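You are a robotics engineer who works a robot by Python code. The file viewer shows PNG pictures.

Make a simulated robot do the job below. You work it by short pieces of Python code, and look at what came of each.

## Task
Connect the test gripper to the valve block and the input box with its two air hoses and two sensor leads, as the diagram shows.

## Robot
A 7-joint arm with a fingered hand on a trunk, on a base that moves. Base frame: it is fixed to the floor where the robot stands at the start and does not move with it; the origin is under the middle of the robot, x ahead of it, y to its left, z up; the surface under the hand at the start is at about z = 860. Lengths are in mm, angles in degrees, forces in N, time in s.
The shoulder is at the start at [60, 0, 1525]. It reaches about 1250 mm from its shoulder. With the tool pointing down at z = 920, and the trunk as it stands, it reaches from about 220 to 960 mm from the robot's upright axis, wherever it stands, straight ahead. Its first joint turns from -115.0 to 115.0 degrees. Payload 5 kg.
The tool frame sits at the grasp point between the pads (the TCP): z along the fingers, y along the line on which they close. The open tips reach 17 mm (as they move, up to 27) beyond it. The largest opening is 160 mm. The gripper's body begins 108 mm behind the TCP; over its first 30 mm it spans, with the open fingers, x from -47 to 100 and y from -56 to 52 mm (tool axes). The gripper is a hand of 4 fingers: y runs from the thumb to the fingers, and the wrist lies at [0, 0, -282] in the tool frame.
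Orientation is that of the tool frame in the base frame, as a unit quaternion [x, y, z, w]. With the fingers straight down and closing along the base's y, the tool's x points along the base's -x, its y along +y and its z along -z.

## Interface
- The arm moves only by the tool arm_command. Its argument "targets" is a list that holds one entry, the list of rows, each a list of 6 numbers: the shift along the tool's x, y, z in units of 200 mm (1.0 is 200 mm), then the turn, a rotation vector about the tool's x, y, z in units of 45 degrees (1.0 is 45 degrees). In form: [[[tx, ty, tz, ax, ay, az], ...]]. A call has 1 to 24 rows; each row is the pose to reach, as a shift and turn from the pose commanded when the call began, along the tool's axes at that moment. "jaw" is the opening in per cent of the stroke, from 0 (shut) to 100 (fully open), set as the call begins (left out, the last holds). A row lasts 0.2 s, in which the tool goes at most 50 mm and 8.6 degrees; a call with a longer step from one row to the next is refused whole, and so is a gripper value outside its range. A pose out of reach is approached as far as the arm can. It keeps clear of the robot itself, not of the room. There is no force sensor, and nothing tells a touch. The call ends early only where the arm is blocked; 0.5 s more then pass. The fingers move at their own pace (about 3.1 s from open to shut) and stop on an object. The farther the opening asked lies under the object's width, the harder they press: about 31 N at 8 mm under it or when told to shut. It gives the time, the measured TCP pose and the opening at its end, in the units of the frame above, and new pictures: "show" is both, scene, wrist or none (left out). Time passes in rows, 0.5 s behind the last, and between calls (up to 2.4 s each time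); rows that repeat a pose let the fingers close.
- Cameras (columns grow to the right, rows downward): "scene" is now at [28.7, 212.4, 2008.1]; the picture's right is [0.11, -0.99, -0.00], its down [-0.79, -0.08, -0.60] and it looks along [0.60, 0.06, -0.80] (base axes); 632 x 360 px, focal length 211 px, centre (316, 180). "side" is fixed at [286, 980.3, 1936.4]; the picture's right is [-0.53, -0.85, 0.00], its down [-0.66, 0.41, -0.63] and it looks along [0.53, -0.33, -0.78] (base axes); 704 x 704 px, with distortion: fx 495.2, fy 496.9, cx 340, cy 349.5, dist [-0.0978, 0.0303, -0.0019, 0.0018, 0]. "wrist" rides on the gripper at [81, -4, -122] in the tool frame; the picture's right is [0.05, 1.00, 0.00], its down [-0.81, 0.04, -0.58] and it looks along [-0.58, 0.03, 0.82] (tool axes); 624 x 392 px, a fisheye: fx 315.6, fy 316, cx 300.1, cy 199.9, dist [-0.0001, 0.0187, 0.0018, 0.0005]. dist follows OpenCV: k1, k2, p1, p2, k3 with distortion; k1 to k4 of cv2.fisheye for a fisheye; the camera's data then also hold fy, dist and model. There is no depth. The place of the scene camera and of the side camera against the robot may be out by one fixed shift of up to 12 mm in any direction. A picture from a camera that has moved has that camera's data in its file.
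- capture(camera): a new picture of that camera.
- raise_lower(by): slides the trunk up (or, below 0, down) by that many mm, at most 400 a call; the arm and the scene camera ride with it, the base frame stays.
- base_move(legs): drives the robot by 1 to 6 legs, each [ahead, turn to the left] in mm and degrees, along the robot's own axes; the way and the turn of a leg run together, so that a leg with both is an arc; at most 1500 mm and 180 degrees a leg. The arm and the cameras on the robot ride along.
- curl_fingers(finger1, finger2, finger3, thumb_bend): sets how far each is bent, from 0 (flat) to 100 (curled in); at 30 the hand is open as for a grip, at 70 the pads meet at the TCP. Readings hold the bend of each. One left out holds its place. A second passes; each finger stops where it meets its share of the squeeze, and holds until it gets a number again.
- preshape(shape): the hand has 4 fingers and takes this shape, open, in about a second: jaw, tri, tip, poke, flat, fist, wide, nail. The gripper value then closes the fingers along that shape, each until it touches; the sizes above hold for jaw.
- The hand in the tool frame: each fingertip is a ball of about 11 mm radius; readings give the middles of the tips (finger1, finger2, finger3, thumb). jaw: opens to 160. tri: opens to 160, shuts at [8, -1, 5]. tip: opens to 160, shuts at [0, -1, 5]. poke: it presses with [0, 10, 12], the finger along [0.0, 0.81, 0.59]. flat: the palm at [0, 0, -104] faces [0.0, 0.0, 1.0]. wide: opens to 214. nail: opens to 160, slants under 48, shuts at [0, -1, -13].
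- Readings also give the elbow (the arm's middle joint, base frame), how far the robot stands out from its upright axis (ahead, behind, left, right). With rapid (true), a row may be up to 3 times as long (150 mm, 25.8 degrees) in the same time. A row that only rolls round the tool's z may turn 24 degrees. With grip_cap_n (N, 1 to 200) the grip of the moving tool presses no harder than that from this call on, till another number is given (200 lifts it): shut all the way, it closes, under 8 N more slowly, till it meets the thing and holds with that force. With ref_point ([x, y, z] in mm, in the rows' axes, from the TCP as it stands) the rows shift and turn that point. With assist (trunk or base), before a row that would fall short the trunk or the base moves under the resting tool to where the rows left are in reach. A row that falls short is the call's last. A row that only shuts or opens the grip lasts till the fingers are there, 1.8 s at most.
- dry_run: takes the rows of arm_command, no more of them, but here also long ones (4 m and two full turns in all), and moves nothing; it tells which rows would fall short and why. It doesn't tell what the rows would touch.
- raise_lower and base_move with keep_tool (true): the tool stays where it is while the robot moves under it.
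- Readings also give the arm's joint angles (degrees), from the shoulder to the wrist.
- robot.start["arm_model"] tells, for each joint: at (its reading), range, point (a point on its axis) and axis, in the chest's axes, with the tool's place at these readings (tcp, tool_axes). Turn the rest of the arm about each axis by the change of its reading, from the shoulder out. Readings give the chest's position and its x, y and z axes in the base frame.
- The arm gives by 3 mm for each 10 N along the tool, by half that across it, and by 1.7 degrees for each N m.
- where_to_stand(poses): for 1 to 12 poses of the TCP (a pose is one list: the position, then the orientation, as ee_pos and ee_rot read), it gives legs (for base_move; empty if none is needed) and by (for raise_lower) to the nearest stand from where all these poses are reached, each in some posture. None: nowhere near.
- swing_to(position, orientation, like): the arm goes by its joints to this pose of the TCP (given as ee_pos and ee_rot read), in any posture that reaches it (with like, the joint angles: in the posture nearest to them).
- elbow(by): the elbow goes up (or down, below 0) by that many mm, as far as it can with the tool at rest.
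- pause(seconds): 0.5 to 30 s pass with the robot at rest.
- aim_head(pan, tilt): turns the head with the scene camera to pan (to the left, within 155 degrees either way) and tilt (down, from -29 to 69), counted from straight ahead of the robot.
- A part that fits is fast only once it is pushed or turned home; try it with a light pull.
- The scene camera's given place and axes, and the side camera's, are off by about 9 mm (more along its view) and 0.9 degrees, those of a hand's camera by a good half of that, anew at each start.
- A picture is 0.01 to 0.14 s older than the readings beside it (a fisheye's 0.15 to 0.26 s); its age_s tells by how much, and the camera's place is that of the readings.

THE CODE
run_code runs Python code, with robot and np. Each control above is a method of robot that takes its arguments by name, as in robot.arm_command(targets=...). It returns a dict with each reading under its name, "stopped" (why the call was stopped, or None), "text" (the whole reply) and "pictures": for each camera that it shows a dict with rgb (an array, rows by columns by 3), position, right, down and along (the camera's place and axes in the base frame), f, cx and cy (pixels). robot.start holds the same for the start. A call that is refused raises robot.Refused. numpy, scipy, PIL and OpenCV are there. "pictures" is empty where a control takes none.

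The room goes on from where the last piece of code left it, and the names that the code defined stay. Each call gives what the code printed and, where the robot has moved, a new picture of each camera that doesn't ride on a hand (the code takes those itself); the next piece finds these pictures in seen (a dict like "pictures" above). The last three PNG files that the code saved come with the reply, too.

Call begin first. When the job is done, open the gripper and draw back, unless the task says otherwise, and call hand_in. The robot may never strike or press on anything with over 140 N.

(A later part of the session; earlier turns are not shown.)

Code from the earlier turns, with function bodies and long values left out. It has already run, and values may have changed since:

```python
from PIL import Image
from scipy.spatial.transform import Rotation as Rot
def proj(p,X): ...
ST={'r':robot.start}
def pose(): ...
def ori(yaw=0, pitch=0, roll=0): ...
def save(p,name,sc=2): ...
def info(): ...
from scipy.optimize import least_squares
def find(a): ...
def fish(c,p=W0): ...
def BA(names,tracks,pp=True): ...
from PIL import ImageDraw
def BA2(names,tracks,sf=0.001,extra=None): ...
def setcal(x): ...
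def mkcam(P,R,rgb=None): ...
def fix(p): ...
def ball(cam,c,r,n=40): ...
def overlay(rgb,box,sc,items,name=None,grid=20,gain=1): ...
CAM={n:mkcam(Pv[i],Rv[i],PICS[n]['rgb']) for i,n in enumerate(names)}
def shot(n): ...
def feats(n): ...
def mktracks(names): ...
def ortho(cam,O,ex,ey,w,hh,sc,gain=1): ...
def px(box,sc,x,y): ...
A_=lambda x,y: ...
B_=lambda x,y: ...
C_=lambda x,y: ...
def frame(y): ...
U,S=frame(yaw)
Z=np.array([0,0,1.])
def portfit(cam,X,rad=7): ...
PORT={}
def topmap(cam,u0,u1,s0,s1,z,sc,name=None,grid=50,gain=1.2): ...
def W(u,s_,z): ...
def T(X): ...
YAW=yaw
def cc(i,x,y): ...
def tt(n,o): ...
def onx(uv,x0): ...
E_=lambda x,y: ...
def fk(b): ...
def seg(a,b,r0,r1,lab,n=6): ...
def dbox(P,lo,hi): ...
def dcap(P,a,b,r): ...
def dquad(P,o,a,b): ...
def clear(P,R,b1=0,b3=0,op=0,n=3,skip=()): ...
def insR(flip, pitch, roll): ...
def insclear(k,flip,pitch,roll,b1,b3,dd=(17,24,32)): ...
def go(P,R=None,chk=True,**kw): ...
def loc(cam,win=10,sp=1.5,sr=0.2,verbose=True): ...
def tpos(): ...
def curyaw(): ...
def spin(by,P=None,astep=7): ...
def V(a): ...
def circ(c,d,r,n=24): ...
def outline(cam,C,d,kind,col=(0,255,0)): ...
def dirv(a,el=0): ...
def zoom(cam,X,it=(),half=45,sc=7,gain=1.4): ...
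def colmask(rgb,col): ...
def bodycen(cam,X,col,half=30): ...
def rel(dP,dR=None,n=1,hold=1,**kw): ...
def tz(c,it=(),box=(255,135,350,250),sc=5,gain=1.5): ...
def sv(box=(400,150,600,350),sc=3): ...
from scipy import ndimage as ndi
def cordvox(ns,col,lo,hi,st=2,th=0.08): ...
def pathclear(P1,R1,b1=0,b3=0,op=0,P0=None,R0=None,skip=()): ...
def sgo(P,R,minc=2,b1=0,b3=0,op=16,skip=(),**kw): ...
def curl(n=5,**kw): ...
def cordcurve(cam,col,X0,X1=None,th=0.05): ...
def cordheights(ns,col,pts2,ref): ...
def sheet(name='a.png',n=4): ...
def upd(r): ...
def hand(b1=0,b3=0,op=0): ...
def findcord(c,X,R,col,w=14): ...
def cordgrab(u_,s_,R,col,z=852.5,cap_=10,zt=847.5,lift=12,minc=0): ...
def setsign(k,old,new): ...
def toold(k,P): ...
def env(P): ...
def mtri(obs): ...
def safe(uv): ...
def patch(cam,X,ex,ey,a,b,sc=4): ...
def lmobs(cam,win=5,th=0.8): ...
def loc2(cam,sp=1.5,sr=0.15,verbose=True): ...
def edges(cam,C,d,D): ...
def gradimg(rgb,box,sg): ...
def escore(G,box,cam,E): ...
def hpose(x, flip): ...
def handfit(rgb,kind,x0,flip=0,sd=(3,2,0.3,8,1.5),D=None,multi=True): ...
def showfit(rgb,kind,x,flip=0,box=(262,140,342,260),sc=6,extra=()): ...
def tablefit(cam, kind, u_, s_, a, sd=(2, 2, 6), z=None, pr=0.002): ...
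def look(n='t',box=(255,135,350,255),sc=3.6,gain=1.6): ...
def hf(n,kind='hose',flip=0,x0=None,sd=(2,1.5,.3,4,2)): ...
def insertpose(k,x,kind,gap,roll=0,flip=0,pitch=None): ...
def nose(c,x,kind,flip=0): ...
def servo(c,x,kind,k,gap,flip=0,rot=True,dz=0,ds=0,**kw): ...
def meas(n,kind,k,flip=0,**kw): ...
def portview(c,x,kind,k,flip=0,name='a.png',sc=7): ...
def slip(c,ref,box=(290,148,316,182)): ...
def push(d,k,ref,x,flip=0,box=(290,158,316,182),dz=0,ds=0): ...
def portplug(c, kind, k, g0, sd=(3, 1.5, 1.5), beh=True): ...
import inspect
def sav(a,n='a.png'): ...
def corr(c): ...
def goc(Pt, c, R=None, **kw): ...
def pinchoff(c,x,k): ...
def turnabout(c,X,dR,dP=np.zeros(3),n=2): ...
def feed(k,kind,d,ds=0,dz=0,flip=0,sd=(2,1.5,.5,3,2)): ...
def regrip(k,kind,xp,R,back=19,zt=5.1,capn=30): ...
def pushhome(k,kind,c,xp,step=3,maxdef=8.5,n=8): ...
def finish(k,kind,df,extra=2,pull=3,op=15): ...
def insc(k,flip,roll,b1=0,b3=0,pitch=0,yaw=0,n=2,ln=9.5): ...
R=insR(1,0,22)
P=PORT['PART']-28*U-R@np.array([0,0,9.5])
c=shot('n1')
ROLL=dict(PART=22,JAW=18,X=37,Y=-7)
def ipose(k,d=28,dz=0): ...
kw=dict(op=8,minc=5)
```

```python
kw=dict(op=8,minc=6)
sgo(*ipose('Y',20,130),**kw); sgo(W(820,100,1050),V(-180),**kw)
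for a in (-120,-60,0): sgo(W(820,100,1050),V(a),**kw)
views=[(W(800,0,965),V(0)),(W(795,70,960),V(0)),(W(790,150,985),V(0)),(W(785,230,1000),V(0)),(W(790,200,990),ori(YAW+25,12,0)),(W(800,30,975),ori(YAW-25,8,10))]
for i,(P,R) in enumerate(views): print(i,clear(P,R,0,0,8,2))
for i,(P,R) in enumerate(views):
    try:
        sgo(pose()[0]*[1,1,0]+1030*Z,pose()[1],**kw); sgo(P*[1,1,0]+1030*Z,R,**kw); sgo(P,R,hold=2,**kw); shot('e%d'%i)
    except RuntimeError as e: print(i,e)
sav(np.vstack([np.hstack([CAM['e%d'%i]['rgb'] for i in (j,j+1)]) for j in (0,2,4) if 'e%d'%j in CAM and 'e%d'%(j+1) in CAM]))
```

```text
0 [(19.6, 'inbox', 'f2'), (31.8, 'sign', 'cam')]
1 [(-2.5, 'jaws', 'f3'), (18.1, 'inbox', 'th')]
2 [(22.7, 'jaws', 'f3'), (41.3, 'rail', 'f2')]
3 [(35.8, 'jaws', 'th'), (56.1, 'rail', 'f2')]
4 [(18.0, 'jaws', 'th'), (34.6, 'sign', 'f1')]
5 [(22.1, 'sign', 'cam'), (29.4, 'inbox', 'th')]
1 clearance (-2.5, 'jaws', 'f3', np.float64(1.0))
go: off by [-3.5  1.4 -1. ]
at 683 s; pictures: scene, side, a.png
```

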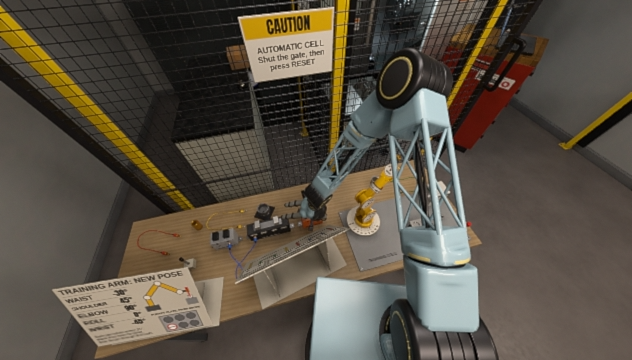

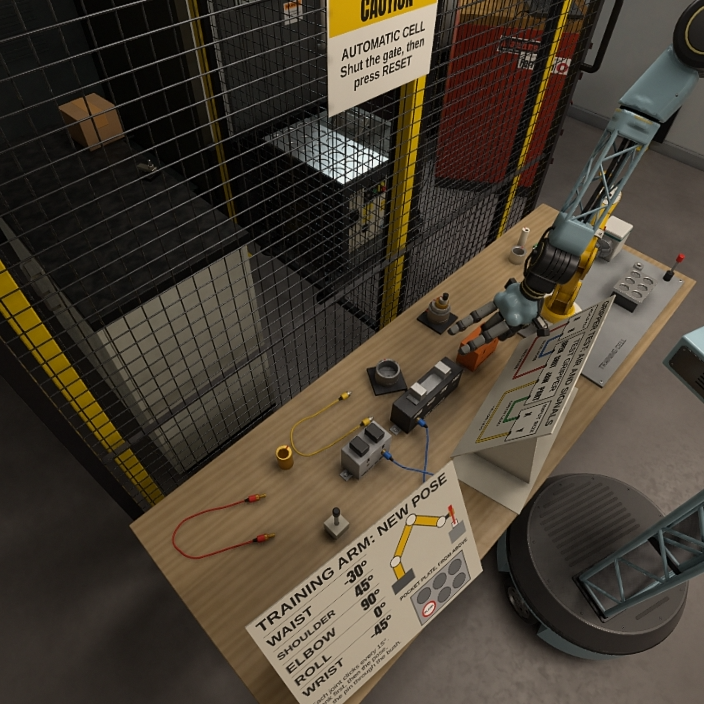

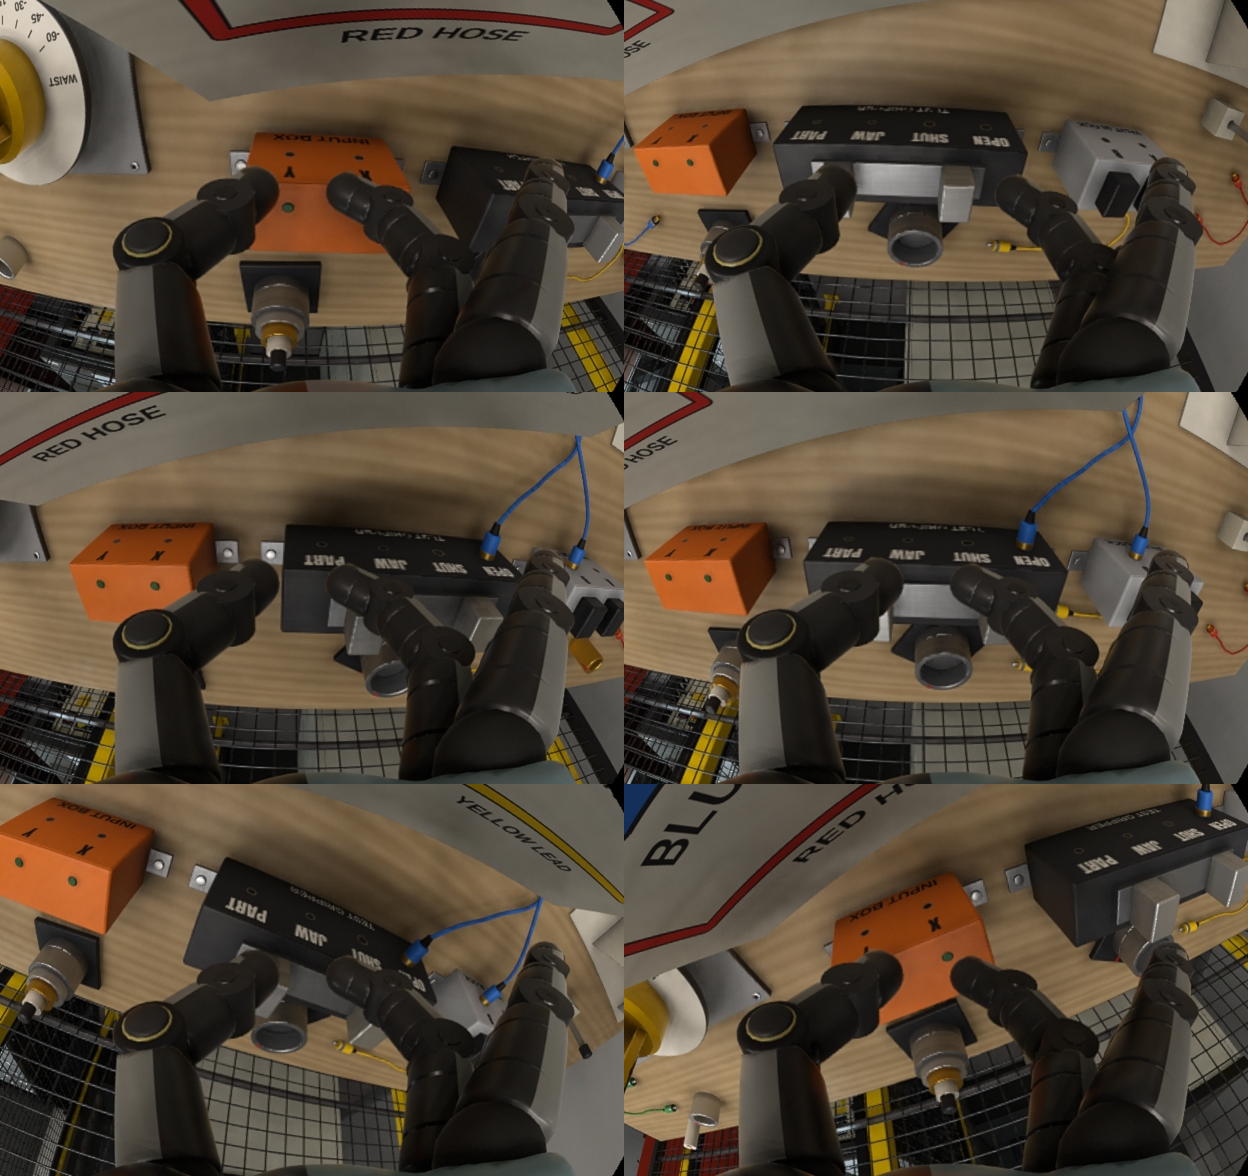

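```python
from scipy.sparse import lil_matrix
BP=dict(uF=810.6,uB=871.0,gs0=138.3,gs1=346.5,gz=930.,gr=2.,is0=-37.,is1=71.3,iz=930.,ir=2.,ju0=824.,ju1=859.,js0=186.,js1=210.,jz=968.,jr=1.5,lu=826.,lz=930.5,lsX=42.3,lsY=-7.7,ru0=825.,ru1=857.,rs0=172.,rz=940.)
def boxes(p):
    m=2*242.35
    return dict(grip=([p['uF'],p['gs0'],850.7],[p['uB'],p['gs1'],p['gz']],p['gr']),inbox=([p['uF'],p['is0'],850.7],[p['uB'],p['is1'],p['iz']],p['ir']),
      jR=([p['ju0'],p['js0'],940],[p['ju1'],p['js1'],p['jz']],p['jr']),jL=([p['ju0'],m-p['js1'],940],[p['ju1'],m-p['js0'],p['jz']],p['jr']),
      rail=([p['ru0'],p['rs0'],930],[p['ru1'],m-p['rs0'],p['rz']],1.),valve=([810.6,413,850.7],[871,521,930],2.))
M3=np.array([U,S,Z])
EDG=[(1,(0,0),(2,1)),(1,(0,1),(2,1)),(0,(1,0),(2,1)),(0,(1,1),(2,1)),(2,(0,0),(1,0)),(2,(0,0),(1,1)),(2,(0,1),(1,0)),(2,(0,1),(1,1))]
def edgepts(B,e,ts,cp):
    lo,hi,r=B; ax,(a1,h1),(a2,h2)=EDG[e]; Q=np.zeros((len(ts),3)); Q[:,ax]=ts; n1=np.zeros(3);n2=np.zeros(3); n1[a1]=2*h1-1; n2[a2]=2*h2-1
    Q[:,a1]=hi[a1]-r if h1 else lo[a1]+r; Q[:,a2]=hi[a2]-r if h2 else lo[a2]+r
    v=cp-Q[0]; v[ax]=0; L=np.linalg.norm(v); v/=L; n=np.cross(np.eye(3)[ax],v); n*=np.sign(n@(n1+n2)); k=r/L; n=n*np.sqrt(1-k*k)+v*k
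    return Q+r*n,min(n@n1,n@n2)
HM=Image.new('L',(624,392),0); _d=ImageDraw.Draw(HM)
_d.polygon([(106,392),(104,235),(150,205),(190,178),(240,160),(275,162),(305,185),(305,215),(262,255),(205,285),(226,385)],fill=1)
_d.polygon([(305,180),(335,165),(380,178),(418,180),(425,215),(470,228),(484,262),(508,205),(520,152),(570,152),(590,200),(590,260),(575,392),(392,392),(400,280),(355,240),(305,215)],fill=1)
_d.rectangle([0,370,624,392],fill=1); _d.polygon([(600,0),(624,0),(624,45)],fill=1)
HM=np.array(HM)>0
def occl(Q,cp,BX,own):
    oc=np.zeros(len(Q),bool)
    for k,(lo,hi,r) in BX.items():
        if k==own: continue
        D=cp-Q; lo=np.array(lo)-2.5;hi=np.array(hi)+2.5
        with np.errstate(all='ignore'): t0=(lo-Q)/D; t1=(hi-Q)/D
        a=np.minimum(t0,t1).max(1); b=np.maximum(t0,t1).min(1); oc|=(b>np.maximum(a,0))&(a<1)
    return oc
def eobs(cam,p,win=3.5,mask=None):
    BX=boxes(p); cp=M3@cam['position']; im=np.sqrt((cam['rgb'].astype(np.float32)/255)**2.2+1e-4) if False else cam['rgb'].astype(np.float32); out=[]
    for k in ('grip','inbox','jR','jL'):
        lo,hi,r=BX[k]
        for e,(ax,_,_) in enumerate(EDG):
            ts=np.arange(lo[ax]+5,hi[ax]-4.9,4 if k[0]=='j' else 6.); Q,ok=edgepts(BX[k],e,ts,cp)
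            if ok<0.06: continue
            uv=proj(cam,Q@M3); t=proj(cam,(Q+0.5*np.eye(3)[ax])@M3)-uv; t/=np.linalg.norm(t,axis=1,keepdims=True); N=np.c_[t[:,1],-t[:,0]]
            g=(uv[:,0]>5)&(uv[:,0]<618)&(uv[:,1]>4)&(uv[:,1]<386)&~occl(Q,cp,BX,k)&(((Q@M3-cam['position'])@cam['along'])>5)&(np.linalg.norm(Q-cp,axis=1)<330)
            for i in np.where(g)[0]:
                if (HM if mask is None else mask)[int(uv[i,1]),int(uv[i,0])]: continue
                a=np.arange(-win-1,win+1.01,.25); q=uv[i]+a[:,None,None]*N[i]+np.arange(-2,2.1,1)[None,:,None]*t[i]
                pr=np.stack([ndi.map_coordinates(im[...,ch],[q[...,1],q[...,0]],order=1,mode='nearest').mean(1) for ch in range(3)],1)
                gr=np.linalg.norm(ndi.gaussian_filter1d(pr,2.2,axis=0,order=1),axis=1)*4; w=gr*np.exp(-.5*(a/(win*.9))**2); j=w[4:-4].argmax()+4
                while 0<j<len(a)-1 and max(gr[j-1],gr[j+1])>gr[j]: j+=1 if gr[j+1]>gr[j-1] else -1
                if not 3<j<len(a)-4 or gr[j]<9: continue
                d=a[j]+.125*(gr[j-1]-gr[j+1])/(gr[j-1]-2*gr[j]+gr[j+1]); out.append((k,e,ts[i],uv[i]+d*N[i],N[i]))
    G={}
    for o in out: G.setdefault(o[:2],[]).append(o[2:])
    return [(k,e,np.array([q[0] for q in v]),np.array([q[1] for q in v]),np.array([q[2] for q in v])) for (k,e),v in G.items()]
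def ledobs(cam,p,mask=None):
    out=[]
    for n in 'XY':
        X=W(p['lu'],p['ls'+n],p['lz']); uv=proj(cam,X); dist=np.linalg.norm(cam['position']-X); rad=3.2*316/dist+4.5
        if not(rad<uv[0]<623-rad and rad<uv[1]<391-rad) or (HM if mask is None else mask)[int(uv[1]),int(uv[0])] or dist>330 or (cam['position']-X)[2]/dist<.3: continue
        yy,xx=np.mgrid[int(uv[1]-rad):int(uv[1]+rad)+1,int(uv[0]-rad):int(uv[0]+rad)+1]; a=cam['rgb'][yy,xx].astype(float); m=a[...,0]-a[...,1]; bg=np.percentile(m,75)
        w=np.clip((bg*.8-m)/(bg*.8),0,1)*((xx-uv[0])**2+(yy-uv[1])**2<rad**2)
        if w.sum()>5 and bg>25: out.append((n,np.array([(w*xx).sum(),(w*yy).sum()])/w.sum()))
    return out
def eres(cam,p,E,L,BX=None):
    BX=BX or boxes(p); cp=M3@cam['position']; r=[]
    for k,e,ts,uv,N in E: r.append(((proj(cam,edgepts(BX[k],e,ts,cp)[0]@M3)-uv)*N).sum(1)/(.3*np.sqrt(max(1,len(ts)/3))))
    for n,uv in L: r.append((proj(cam,W(p['lu'],p['ls'+n],p['lz']))-uv)/.25)
    return np.concatenate(r) if r else np.zeros(0)
def mv(cam,x): return mkcam(cam['P']+x[:3],Rot.from_rotvec(x[3:],degrees=True).as_matrix()@cam['R'],cam['rgb'])
def showE(cam,p,E,L,sc=2):
    im=Image.fromarray(cam['rgb']).resize((624*sc,392*sc),Image.BICUBIC); d=ImageDraw.Draw(im); BX=boxes(p); cp=M3@cam['position']
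    for k,e,ts,uv,N in E:
        q=(proj(cam,edgepts(BX[k],e,ts,cp)[0]@M3)+.5)*sc
        for a,b in zip(q,(uv+.5)*sc): d.line([tuple(b),tuple(b+(a-b)*5)],fill=(0,255,255)); d.ellipse([b[0]-1,b[1]-1,b[0]+1,b[1]+1],fill=(0,255,0))
    for n,uv in L: b=(uv+.5)*sc; a=(proj(cam,W(p['lu'],p['ls'+n],p['lz']))+.5)*sc; d.line([tuple(b),tuple(b+(a-b)*5)],fill=(255,255,255))
    return np.array(im)
for n in 'XY':
    print([ (k,ledobs(CAM[k],BP)) for k in ('n10','n7')]); break
sav(np.vstack([showE(CAM[k],BP,eobs(CAM[k],BP,6),ledobs(CAM[k],BP)) for k in ('n1','n7')]))
```

```text
[('n10', [('X', array([175.3, 124.2])), ('Y', array([301.4, 132.2]))]), ('n7', [('X', array([359.5, 132.2])), ('Y', array([425.4, 115.8]))])]
at 683 s; pictures: a.png
```

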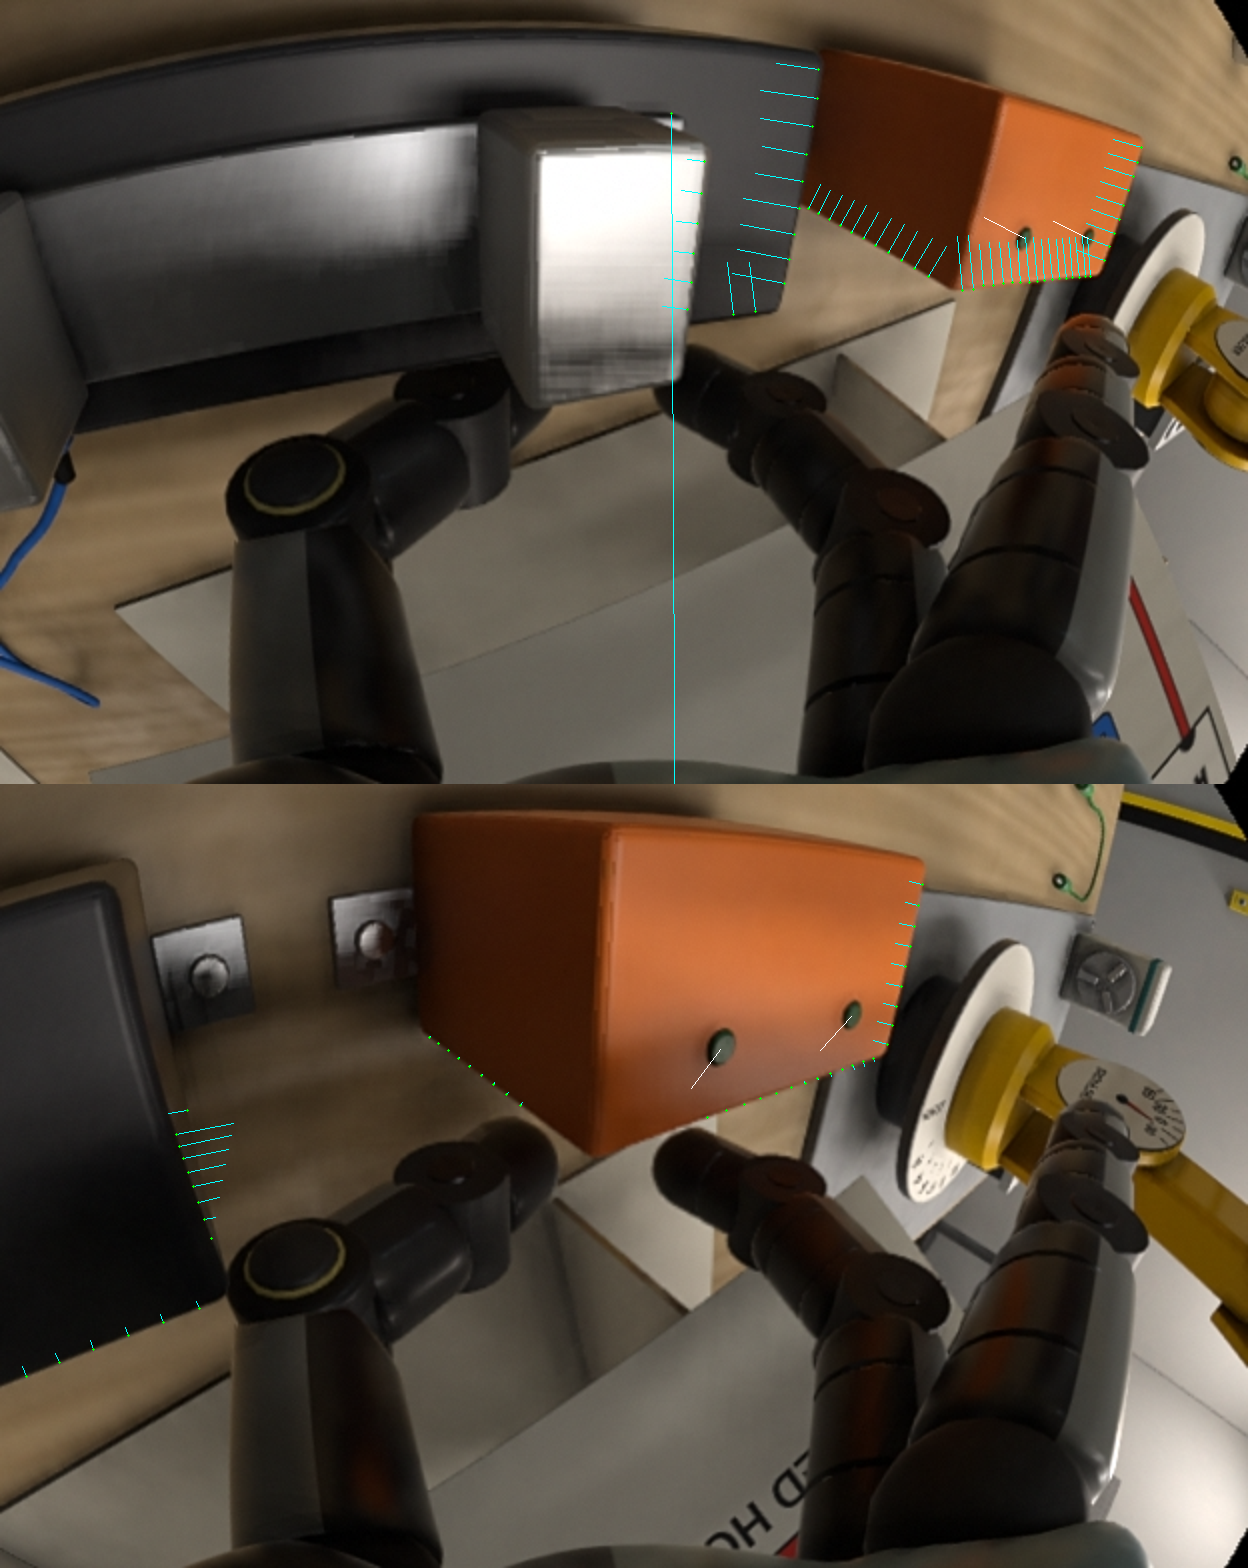

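```python
a=topmap(CAM['n0'],790,890,-60,360,930,3,grid=10); b=topmap(CAM['n0'],790,890,-60,360,968,3,grid=10); c_=topmap(CAM['n8'],790,890,-60,360,930,3,grid=10); d_=topmap(CAM['n3'],790,890,-60,360,968,3,grid=10)
sav(np.vstack([np.array(q) for q in (a,b,c_,d_)]))
for k in ['n%d'%i for i in range(11)]: print(k,T(CAM[k]['position']))
```

```text
n0 [ 869.2  225.6 1111.6]
n1 [ 869.3  226.7 1031.4]
n2 [ 873.   226.9 1071.2]
n3 [ 871.7  268.4 1115.4]
n4 [ 871.7  266.2 1033.6]
n5 [ 876.1  133.7 1101.9]
n6 [ 870.6  134.1 1045.4]
n7 [ 873.4  132.5 1006.5]
n8 [ 877.   -19.7 1145. ]
n9 [ 874.5  -18.  1077.4]
n10 [ 870.5  -18.5 1038.9]
at 683 s; pictures: a.png
```

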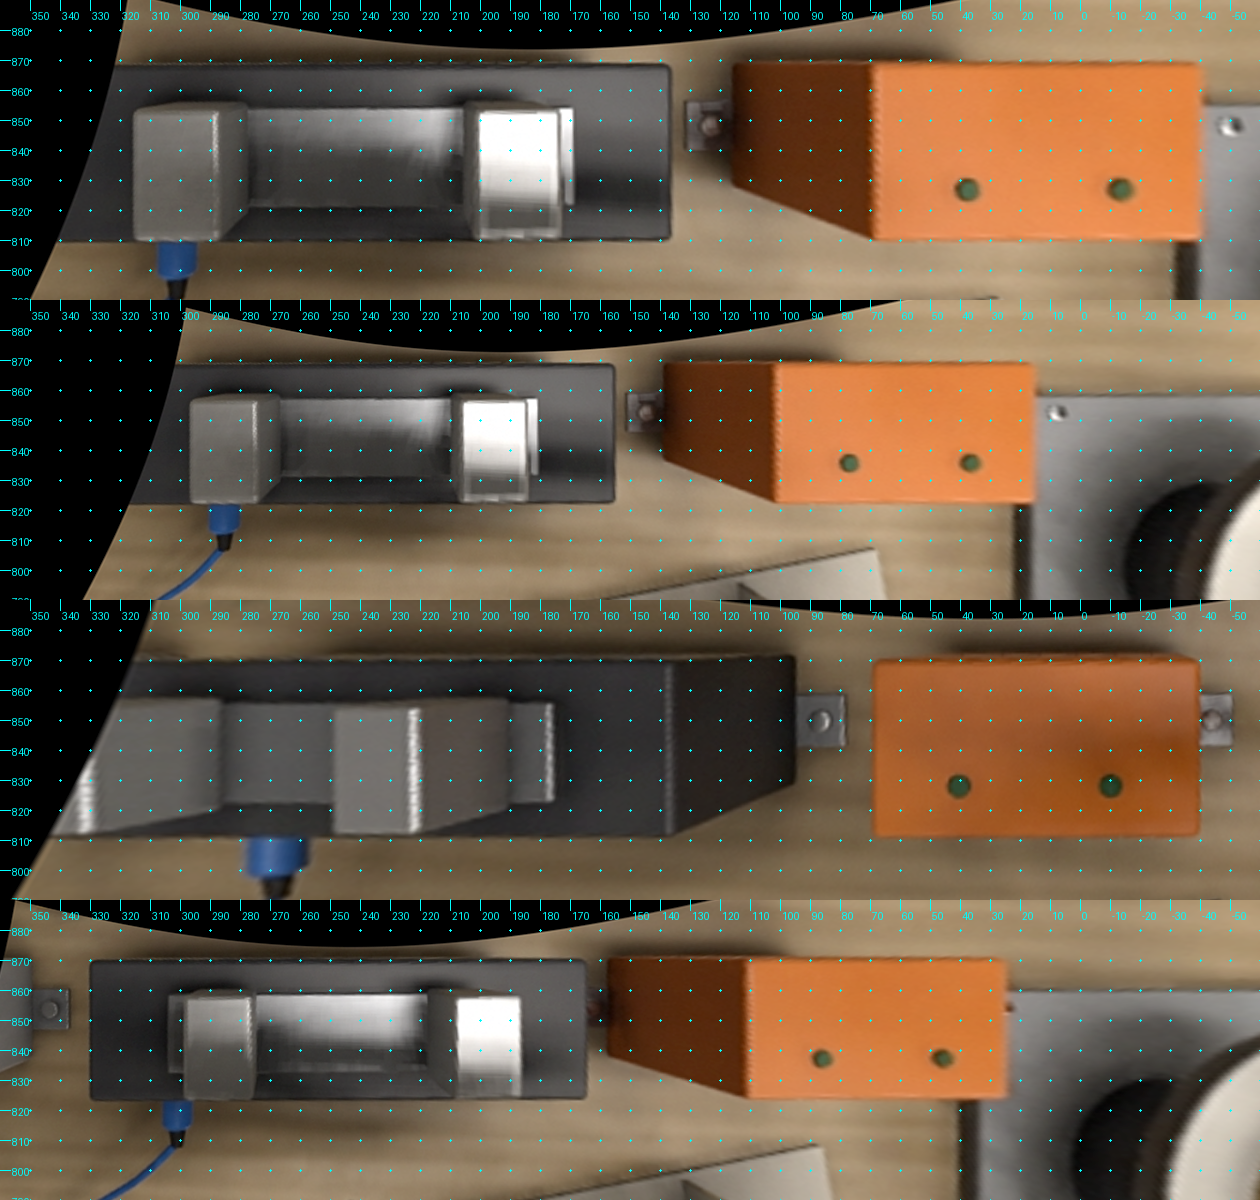

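```python
src=inspect.getsource(eobs).replace("d=a[j]+.125*(gr[j-1]-gr[j+1])/(gr[j-1]-2*gr[j]+gr[j+1]);","d=a[j]+np.clip(.125*(gr[j-1]-gr[j+1])/min(gr[j-1]-2*gr[j]+gr[j+1],-1e-6),-.2,.2);").replace("ok<0.06","ok<0.015")
exec(src)
BP.update(uB=870.3,lu=827.5,lz=931.5,ju0=823.5,ju1=857.5,js0=186.5,js1=210)
VW=['n%d'%i for i in range(11)]+['e0','e2','e3','e4','e5']
keys=['uB','gs0','gs1','gz','gr','is0','is1','iz','ir','ju0','ju1','js0','js1','jz','jr','lu','lz','lsX','lsY','uF']
psd=np.array([2,2,2,2,.7,2,2,2,.7,2,2,2,2,2,.7,2,2,1,1,.5])
XV={k:np.zeros(6) for k in VW}; p0=np.array([BP[k] for k in keys]); pv=p0.copy()
FACE=lambda o:[q for q in o if not q[0].startswith(('led','sol','t1','t2','t3','t4','t5','t6'))]
def rob(e,k=1.5): return np.sign(e)*k*np.sqrt(np.log1p((e/k)**2))
import time; t0=time.time()
for it,win in enumerate((6,4,3,2.5)):
    p=dict(BP,**dict(zip(keys,pv))); OB={}
    for k in VW:
        cc=mv(CAM[k],XV[k]); OB[k]=(eobs(cc,p,win),ledobs(cc,p),FACE(lmobs(cc,5 if it<2 else 3)) if k[0]=='e' else [])
    def fv(k,x,p,BX):
        cc=mv(CAM[k],x); E,L,F=OB[k]; r=[eres(cc,p,E,L,BX)]
        if F: r.append(((proj(cc,np.array([q[1] for q in F]))-np.array([q[2] for q in F]))/.3).ravel())
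        return np.r_[rob(np.concatenate(r),(8,3,1.5,1.2)[it]),x[:3]/1.2,x[3:]/.15]
    def f(y):
        p=dict(BP,**dict(zip(keys,y[:len(keys)]))); BX=boxes(p)
        return np.concatenate([fv(k,y[len(keys)+6*i:len(keys)+6*i+6],p,BX) for i,k in enumerate(VW)]+[(y[:len(keys)]-p0)/psd])
    y=np.r_[pv,np.concatenate([XV[k] for k in VW])]; ns=[len(fv(k,XV[k],p,boxes(p))) for k in VW]; Sp=lil_matrix((sum(ns)+len(keys),len(y)),dtype=int); Sp[:,:len(keys)]=1; o=0
    for i,n in enumerate(ns): Sp[o:o+n,len(keys)+6*i:len(keys)+6*i+6]=1; o+=n
    from scipy.optimize._numdiff import approx_derivative, group_columns
    grp=group_columns(Sp)
    for g in range(6):
        r=f(y); J=approx_derivative(f,y,method='2-point',abs_step=1e-4,f0=r,sparsity=(Sp,grp)).toarray(); H=J.T@J; y=y-np.linalg.solve(H+1e-3*np.eye(len(y)),J.T@r)
    pv=y[:len(keys)]; XV={k:y[len(keys)+6*i:len(keys)+6*i+6] for i,k in enumerate(VW)}; print(it,len(r),round((f(y)**2).mean(),2),round(time.time()-t0))
sd=np.sqrt(np.diag(np.linalg.inv(H)))
print({k:(round(float(v),2),round(float(s),2)) for k,v,s in zip(keys,pv,sd)})
for i,k in enumerate(VW): print(k,T(XV[k][:3]),T(XV[k][3:]).round(2).tolist(),sd[len(keys)+6*i:len(keys)+6*i+3].round(2).tolist(),len(OB[k][0]),len(OB[k][1]),len(OB[k][2]))
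p=dict(BP,**dict(zip(keys,pv)))
sav(np.vstack([showE(mv(CAM[k],XV[k]),p,*OB[k][:2]) for k in ('n1','n7')])); sav(np.vstack([showE(mv(CAM[k],XV[k]),p,*OB[k][:2]) for k in ('e2','e5')]),'b.png')
```

```text
0 1469 3.59 8
1 1499 1.26 15
2 1498 0.62 23
3 1470 0.43 31
{'uB': (870.35, 0.11), 'gs0': (137.7, 0.09), 'gs1': (347.0, 0.17), 'gz': (931.5, 0.19), 'gr': (2.69, 0.29), 'is0': (-36.96, 0.14), 'is1': (72.22, 0.1), 'iz': (931.55, 0.18), 'ir': (2.87, 0.26), 'ju0': (822.8, 0.13), 'ju1': (856.67, 0.13), 'js0': (184.58, 0.11), 'js1': (208.37, 0.1), 'jz': (965.54, 0.19), 'jr': (1.99, 0.33), 'lu': (828.74, 0.1), 'lz': (932.53, 0.14), 'lsX': (42.65, 0.11), 'lsY': (-7.15, 0.13), 'uF': (811.08, 0.1)}
n0 [ 1.7  1.3 -0.3] [0.29, -0.06, -0.22] [0.16, 0.11, 0.21] 13 2 0
n1 [ 3.   0.4 -1.2] [-0.0, 0.08, -0.12] [0.12, 0.25, 0.28] 7 2 0
n2 [-0.4  0.6  0.5] [0.14, -0.1, -0.14] [0.12, 0.07, 0.21] 12 2 0
n3 [0.7 0.6 0.2] [0.05, 0.01, -0.22] [0.16, 0.1, 0.25] 15 1 0
n4 [-0.4  0.6  0. ] [0.16, 0.01, -0.08] [0.12, 0.08, 0.17] 14 2 0
n5 [-0.5  0.7 -1.2] [-0.09, 0.11, -0.1] [0.22, 0.22, 0.26] 6 2 0
n6 [ 0.8 -0.1 -0.2] [-0.26, 0.13, -0.02] [0.14, 0.15, 0.22] 5 2 0
n7 [-0.3 -0.6  0.1] [-0.04, 0.16, -0.09] [0.12, 0.13, 0.18] 6 2 0
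n8 [ 0.2  3.4 -0.1] [-0.02, 0.06, -0.09] [0.24, 0.2, 0.35] 11 2 0
n9 [-0.7  1.8  0.6] [0.03, -0.04, 0.05] [0.16, 0.12, 0.27] 8 2 0
n10 [ 1.6  2.1 -1.7] [-0.1, -0.07, 0.0] [0.14, 0.12, 0.23] 7 2 0
e0 [-0.8 -0.1  0.4] [-0.01, 0.07, 0.04] [0.25, 0.16, 0.28] 4 0 7
e2 [-0.1 -1.1  0.1] [-0.12, -0.06, -0.05] [0.16, 0.14, 0.13] 9 2 15
e3 [-1.5 -0.8 -0.1] [0.0, -0.05, -0.15] [0.22, 0.19, 0.21] 7 1 12
e4 [ 0.5 -0.7 -1. ] [-0.13, -0.1, -0.09] [0.19, 0.17, 0.16] 9 2 13
e5 [ 0.3  1.  -0.8] [-0.1, -0.03, 0.1] [0.2, 0.13, 0.2] 13 0 12
at 683 s; pictures: a.png, b.png
```

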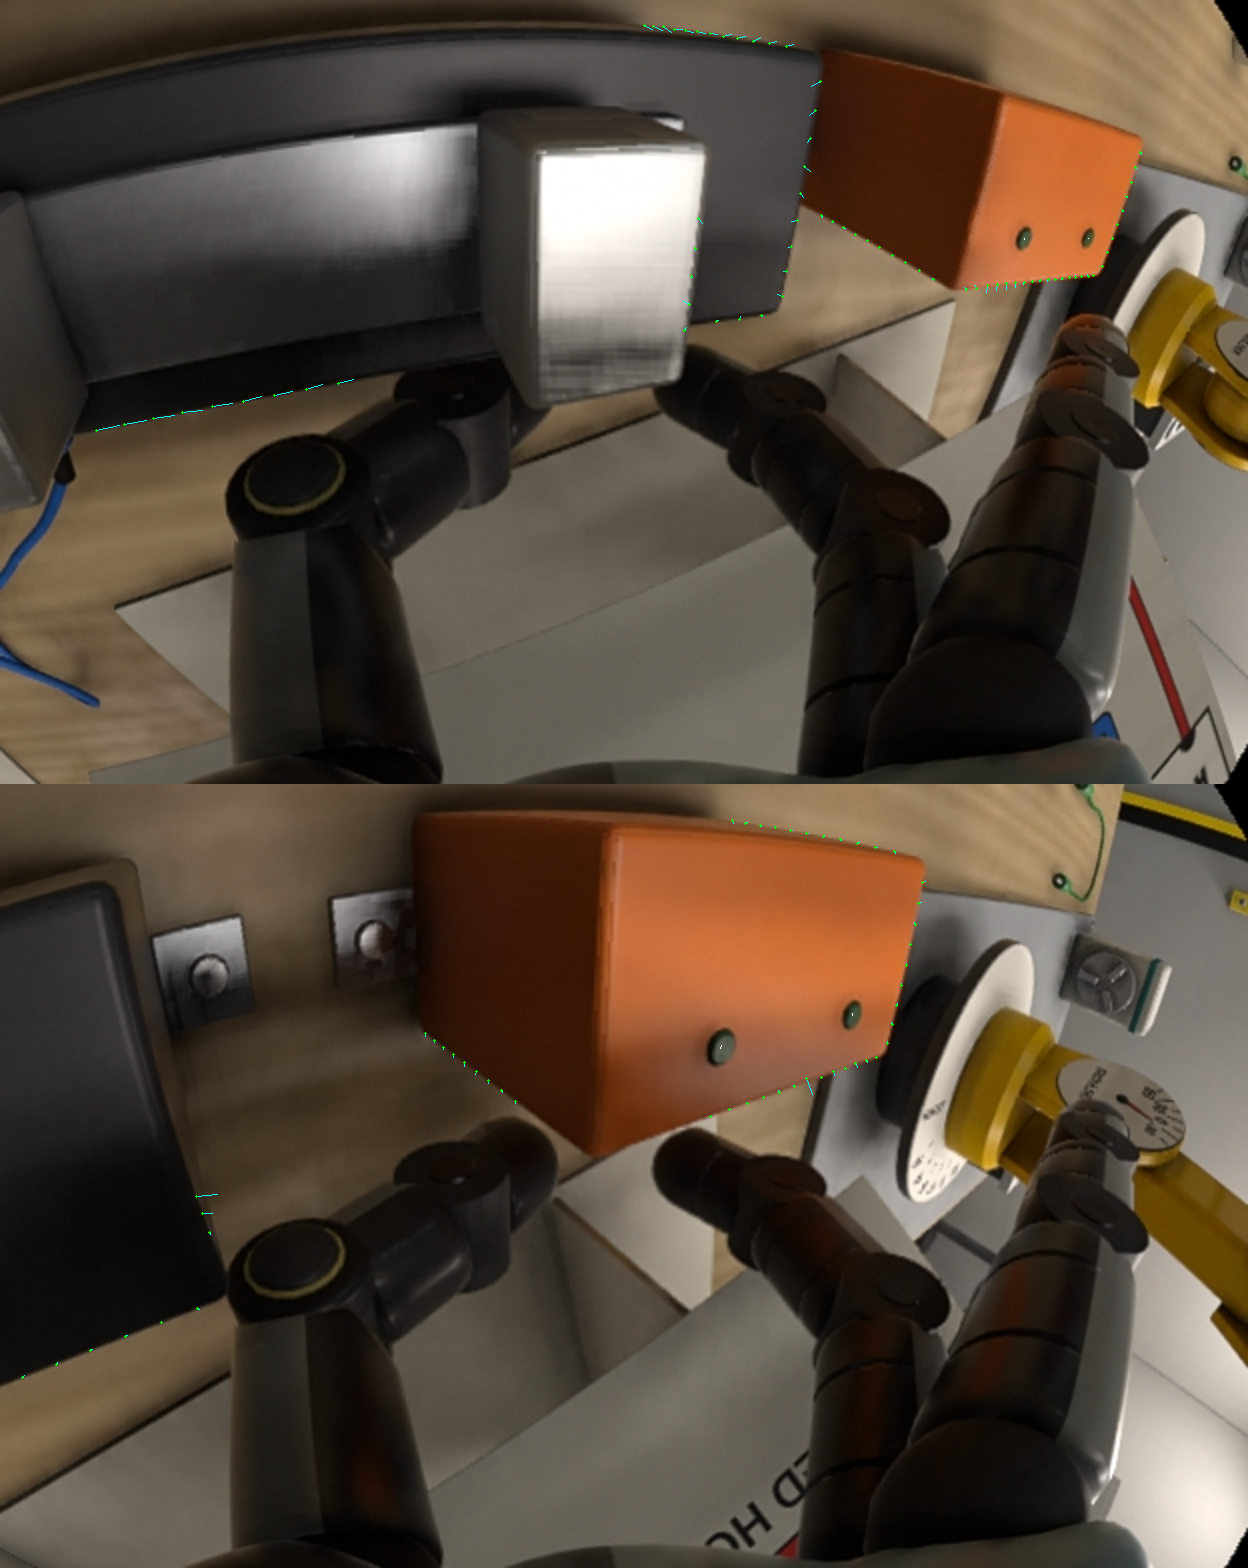

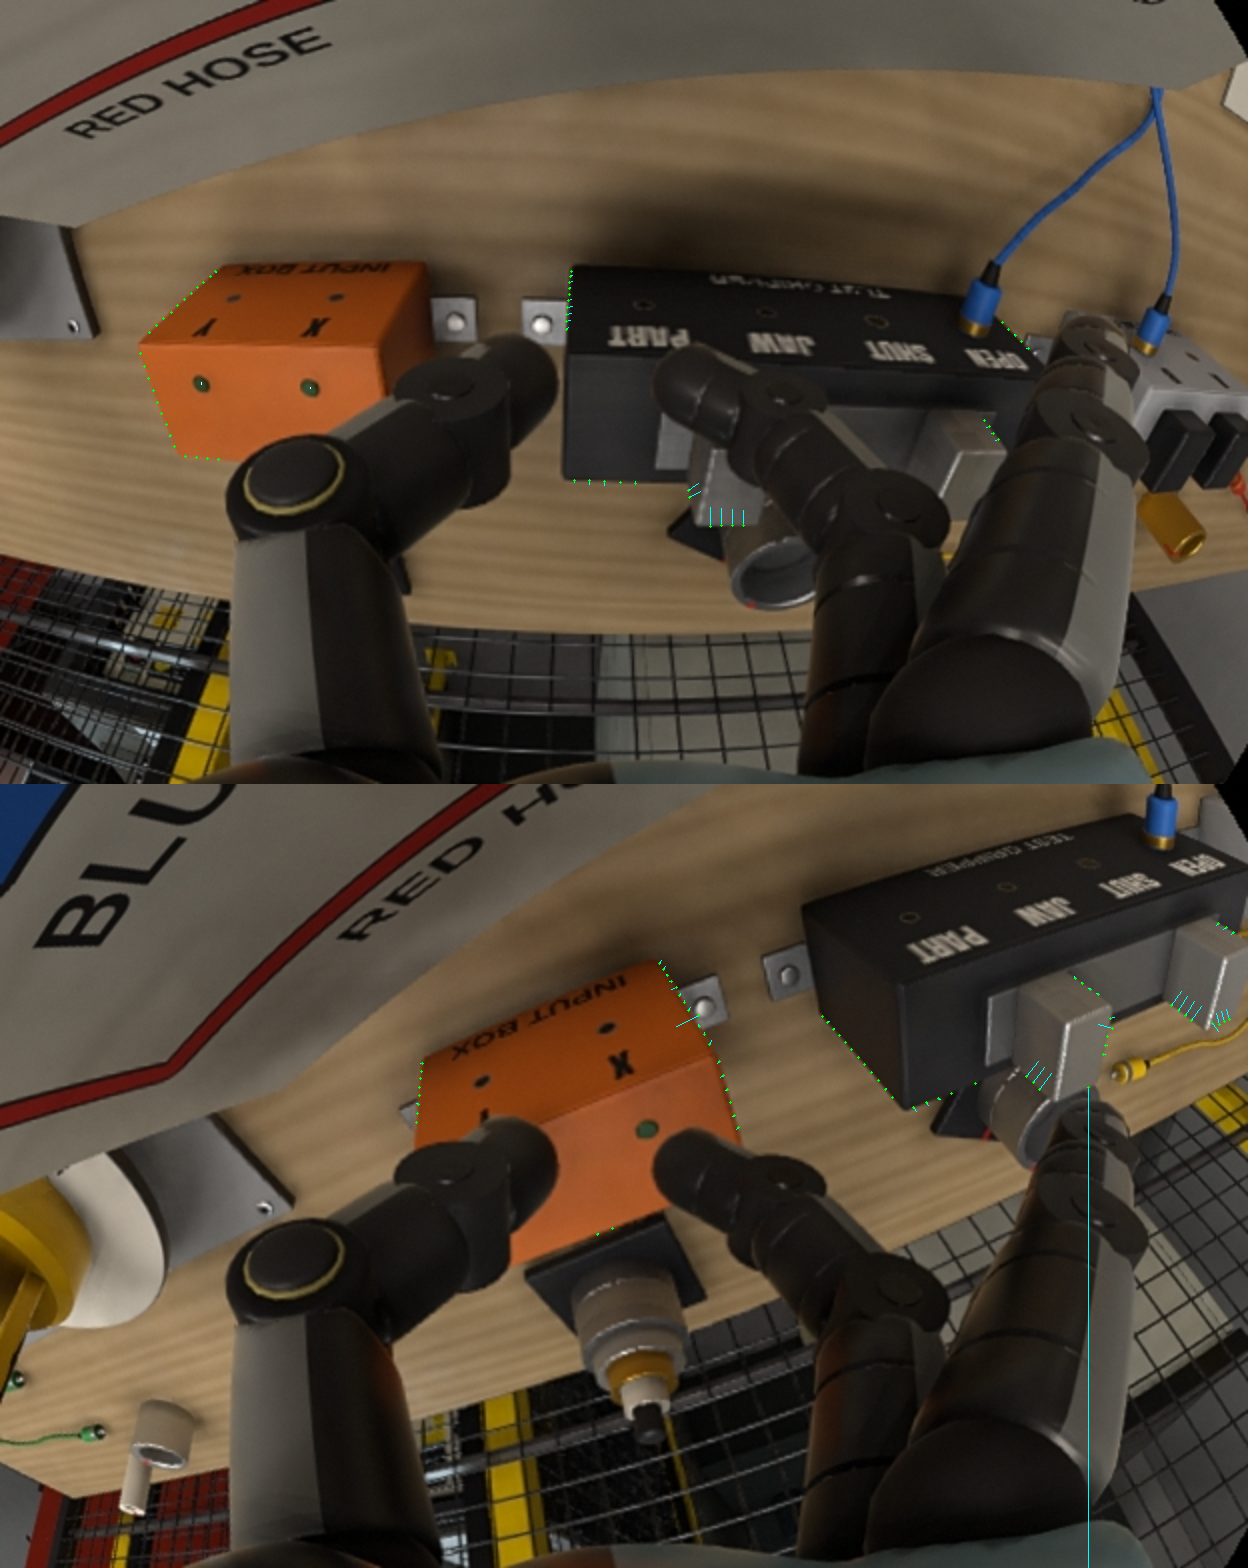

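```python
BP.update(dict(zip(keys,map(float,pv)))); BP['ju1']=858.5; BP['jz']=965.5
pv=np.array([BP[k] for k in keys]); p0=pv.copy(); p0[keys.index('uF')]=810.9
for it,win in enumerate((2.5,2.5)):
    p=dict(BP,**dict(zip(keys,pv))); OB={}
    for k in VW:
        cc=mv(CAM[k],XV[k]); OB[k]=(eobs(cc,p,win),ledobs(cc,p),FACE(lmobs(cc,3)) if k[0]=='e' else [])
    it=3
    y=np.r_[pv,np.concatenate([XV[k] for k in VW])]; ns=[len(fv(k,XV[k],p,boxes(p))) for k in VW]; Sp=lil_matrix((sum(ns)+len(keys),len(y)),dtype=int); Sp[:,:len(keys)]=1; o=0
    for i,n in enumerate(ns): Sp[o:o+n,len(keys)+6*i:len(keys)+6*i+6]=1; o+=n
    grp=group_columns(Sp)
    for g in range(8):
        r=f(y); J=approx_derivative(f,y,method='2-point',abs_step=1e-4,f0=r,sparsity=(Sp,grp)).toarray(); H=J.T@J; y=y-np.linalg.solve(H+1e-3*np.eye(len(y)),J.T@r)
    pv=y[:len(keys)]; XV={k:y[len(keys)+6*i:len(keys)+6*i+6] for i,k in enumerate(VW)}; print(len(r),round((f(y)**2).mean(),2))
print({k:round(float(v),2) for k,v in zip(keys,pv)}); BP.update(dict(zip(keys,map(float,pv))))
def loc3(cam,verbose=True,face=False):
    x=np.zeros(6); BX=boxes(BP)
    for win,kk in ((7,6),(4,2.5),(2.5,1.2)):
        cc=mv(cam,x); E=eobs(cc,BP,win); L=ledobs(cc,BP); F=FACE(lmobs(cc,4)) if face else []
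        def f(x):
            cc=mv(cam,x); r=[eres(cc,BP,E,L,BX)]
            if F: r.append(((proj(cc,np.array([q[1] for q in F]))-np.array([q[2] for q in F]))/.3).ravel())
            return np.r_[rob(np.concatenate(r),kk),x[:3]/1.5,x[3:]/.13]
        r=least_squares(f,x,diff_step=None,x_scale=[1,1,1,.2,.2,.2],max_nfev=25); x=r.x
    sd=np.sqrt(np.diag(np.linalg.inv(r.jac.T@r.jac))); c=mv(cam,x); c['E']=(E,L)
    if verbose: print('loc3 dP',T(x[:3]),'sd',sd[:3].round(2).tolist(),'dR',T(x[3:]).round(2).tolist(),'n',len(r.fun)-6,'chi',round(float((r.fun**2).mean()),2))
    return c
for k in ('n1','n4','n7','n10'): t0=time.time(); loc3(CAM[k]); print('   BA',T(XV[k][:3]),round(time.time()-t0,1))
```

```text
1488 0.35
1478 0.34
{'uB': 870.33, 'gs0': 137.63, 'gs1': 347.02, 'gz': 931.5, 'gr': 2.88, 'is0': -36.98, 'is1': 72.24, 'iz': 931.59, 'ir': 3.06, 'ju0': 822.63, 'ju1': 858.72, 'js0': 184.42, 'js1': 208.35, 'jz': 965.21, 'jr': 2.06, 'lu': 828.72, 'lz': 932.5, 'lsX': 42.65, 'lsY': -7.16, 'uF': 811.01}
loc3 dP [ 3.1  0.6 -1. ] sd [0.05, 0.1, 0.11] dR [0.02, 0.11, -0.16] n 88 chi 0.5
   BA [ 3.1  0.6 -1. ] 0.6
loc3 dP [-0.5  0.6 -0.2] sd [0.05, 0.04, 0.09] dR [0.12, -0.0, -0.06] n 80 chi 0.35
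   BA [-0.5  0.6 -0.2] 0.5
loc3 dP [-0.4 -0.6  0. ] sd [0.07, 0.13, 0.13] dR [-0.06, 0.13, -0.09] n 58 chi 0.48
   BA [-0.3 -0.6  0.1] 0.5
loc3 dP [ 1.6  2.1 -1.8] sd [0.07, 0.06, 0.17] dR [-0.09, -0.06, -0.01] n 74 chi 0.43
   BA [ 1.6  2.1 -1.8] 0.4
at 683 s; pictures: none, as the robot has not moved
```

```python
def armclear():
    r=ST['r']; e=np.array(r['elbow'],float); p,R=pose(); w=p-282*R[:,2]; ch=np.array(r['chest position'],float); sh=ch+np.array([60,0,0])
    Q=T(np.array([w+(e-w)*t for t in np.linspace(0,1,15)]+[e+(sh-e)*t for t in np.linspace(0,1,15)]))
    D=env(Q); return sorted([(round(float(d.min()-75),0),k) for k,d in D.items() if k!='table'])[:2]
kw=dict(op=8,minc=15)
sgo(W(820,30,1060),V(-25),op=8,minc=10); sgo(W(930,30,1100),V(-90),**kw); sgo(W(960,-60,1100),V(-90),hold=2,**kw); info(); print(armclear()); c=shot('g0')
save(c,'b.png',2); topmap(c,850,1120,-480,80,851,2,'a.png')
```

```text
pos [949.5, 148.6, 1101.6] rot [0.624, 0.781, 0.003, 0.001] w 22.0 J [-1.7, 49.5, 29.8, 99.8, -35.7, 40.1, 30.7] elbow [694.0, -56.8, 1710.8] base [226.6, -25.0, -7.0] chest [229.5, -29.3, 1415.5]
[(196.0, 'tarm'), (218.0, 'fence')]
at 688 s; pictures: scene, side, b.png, a.png
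```

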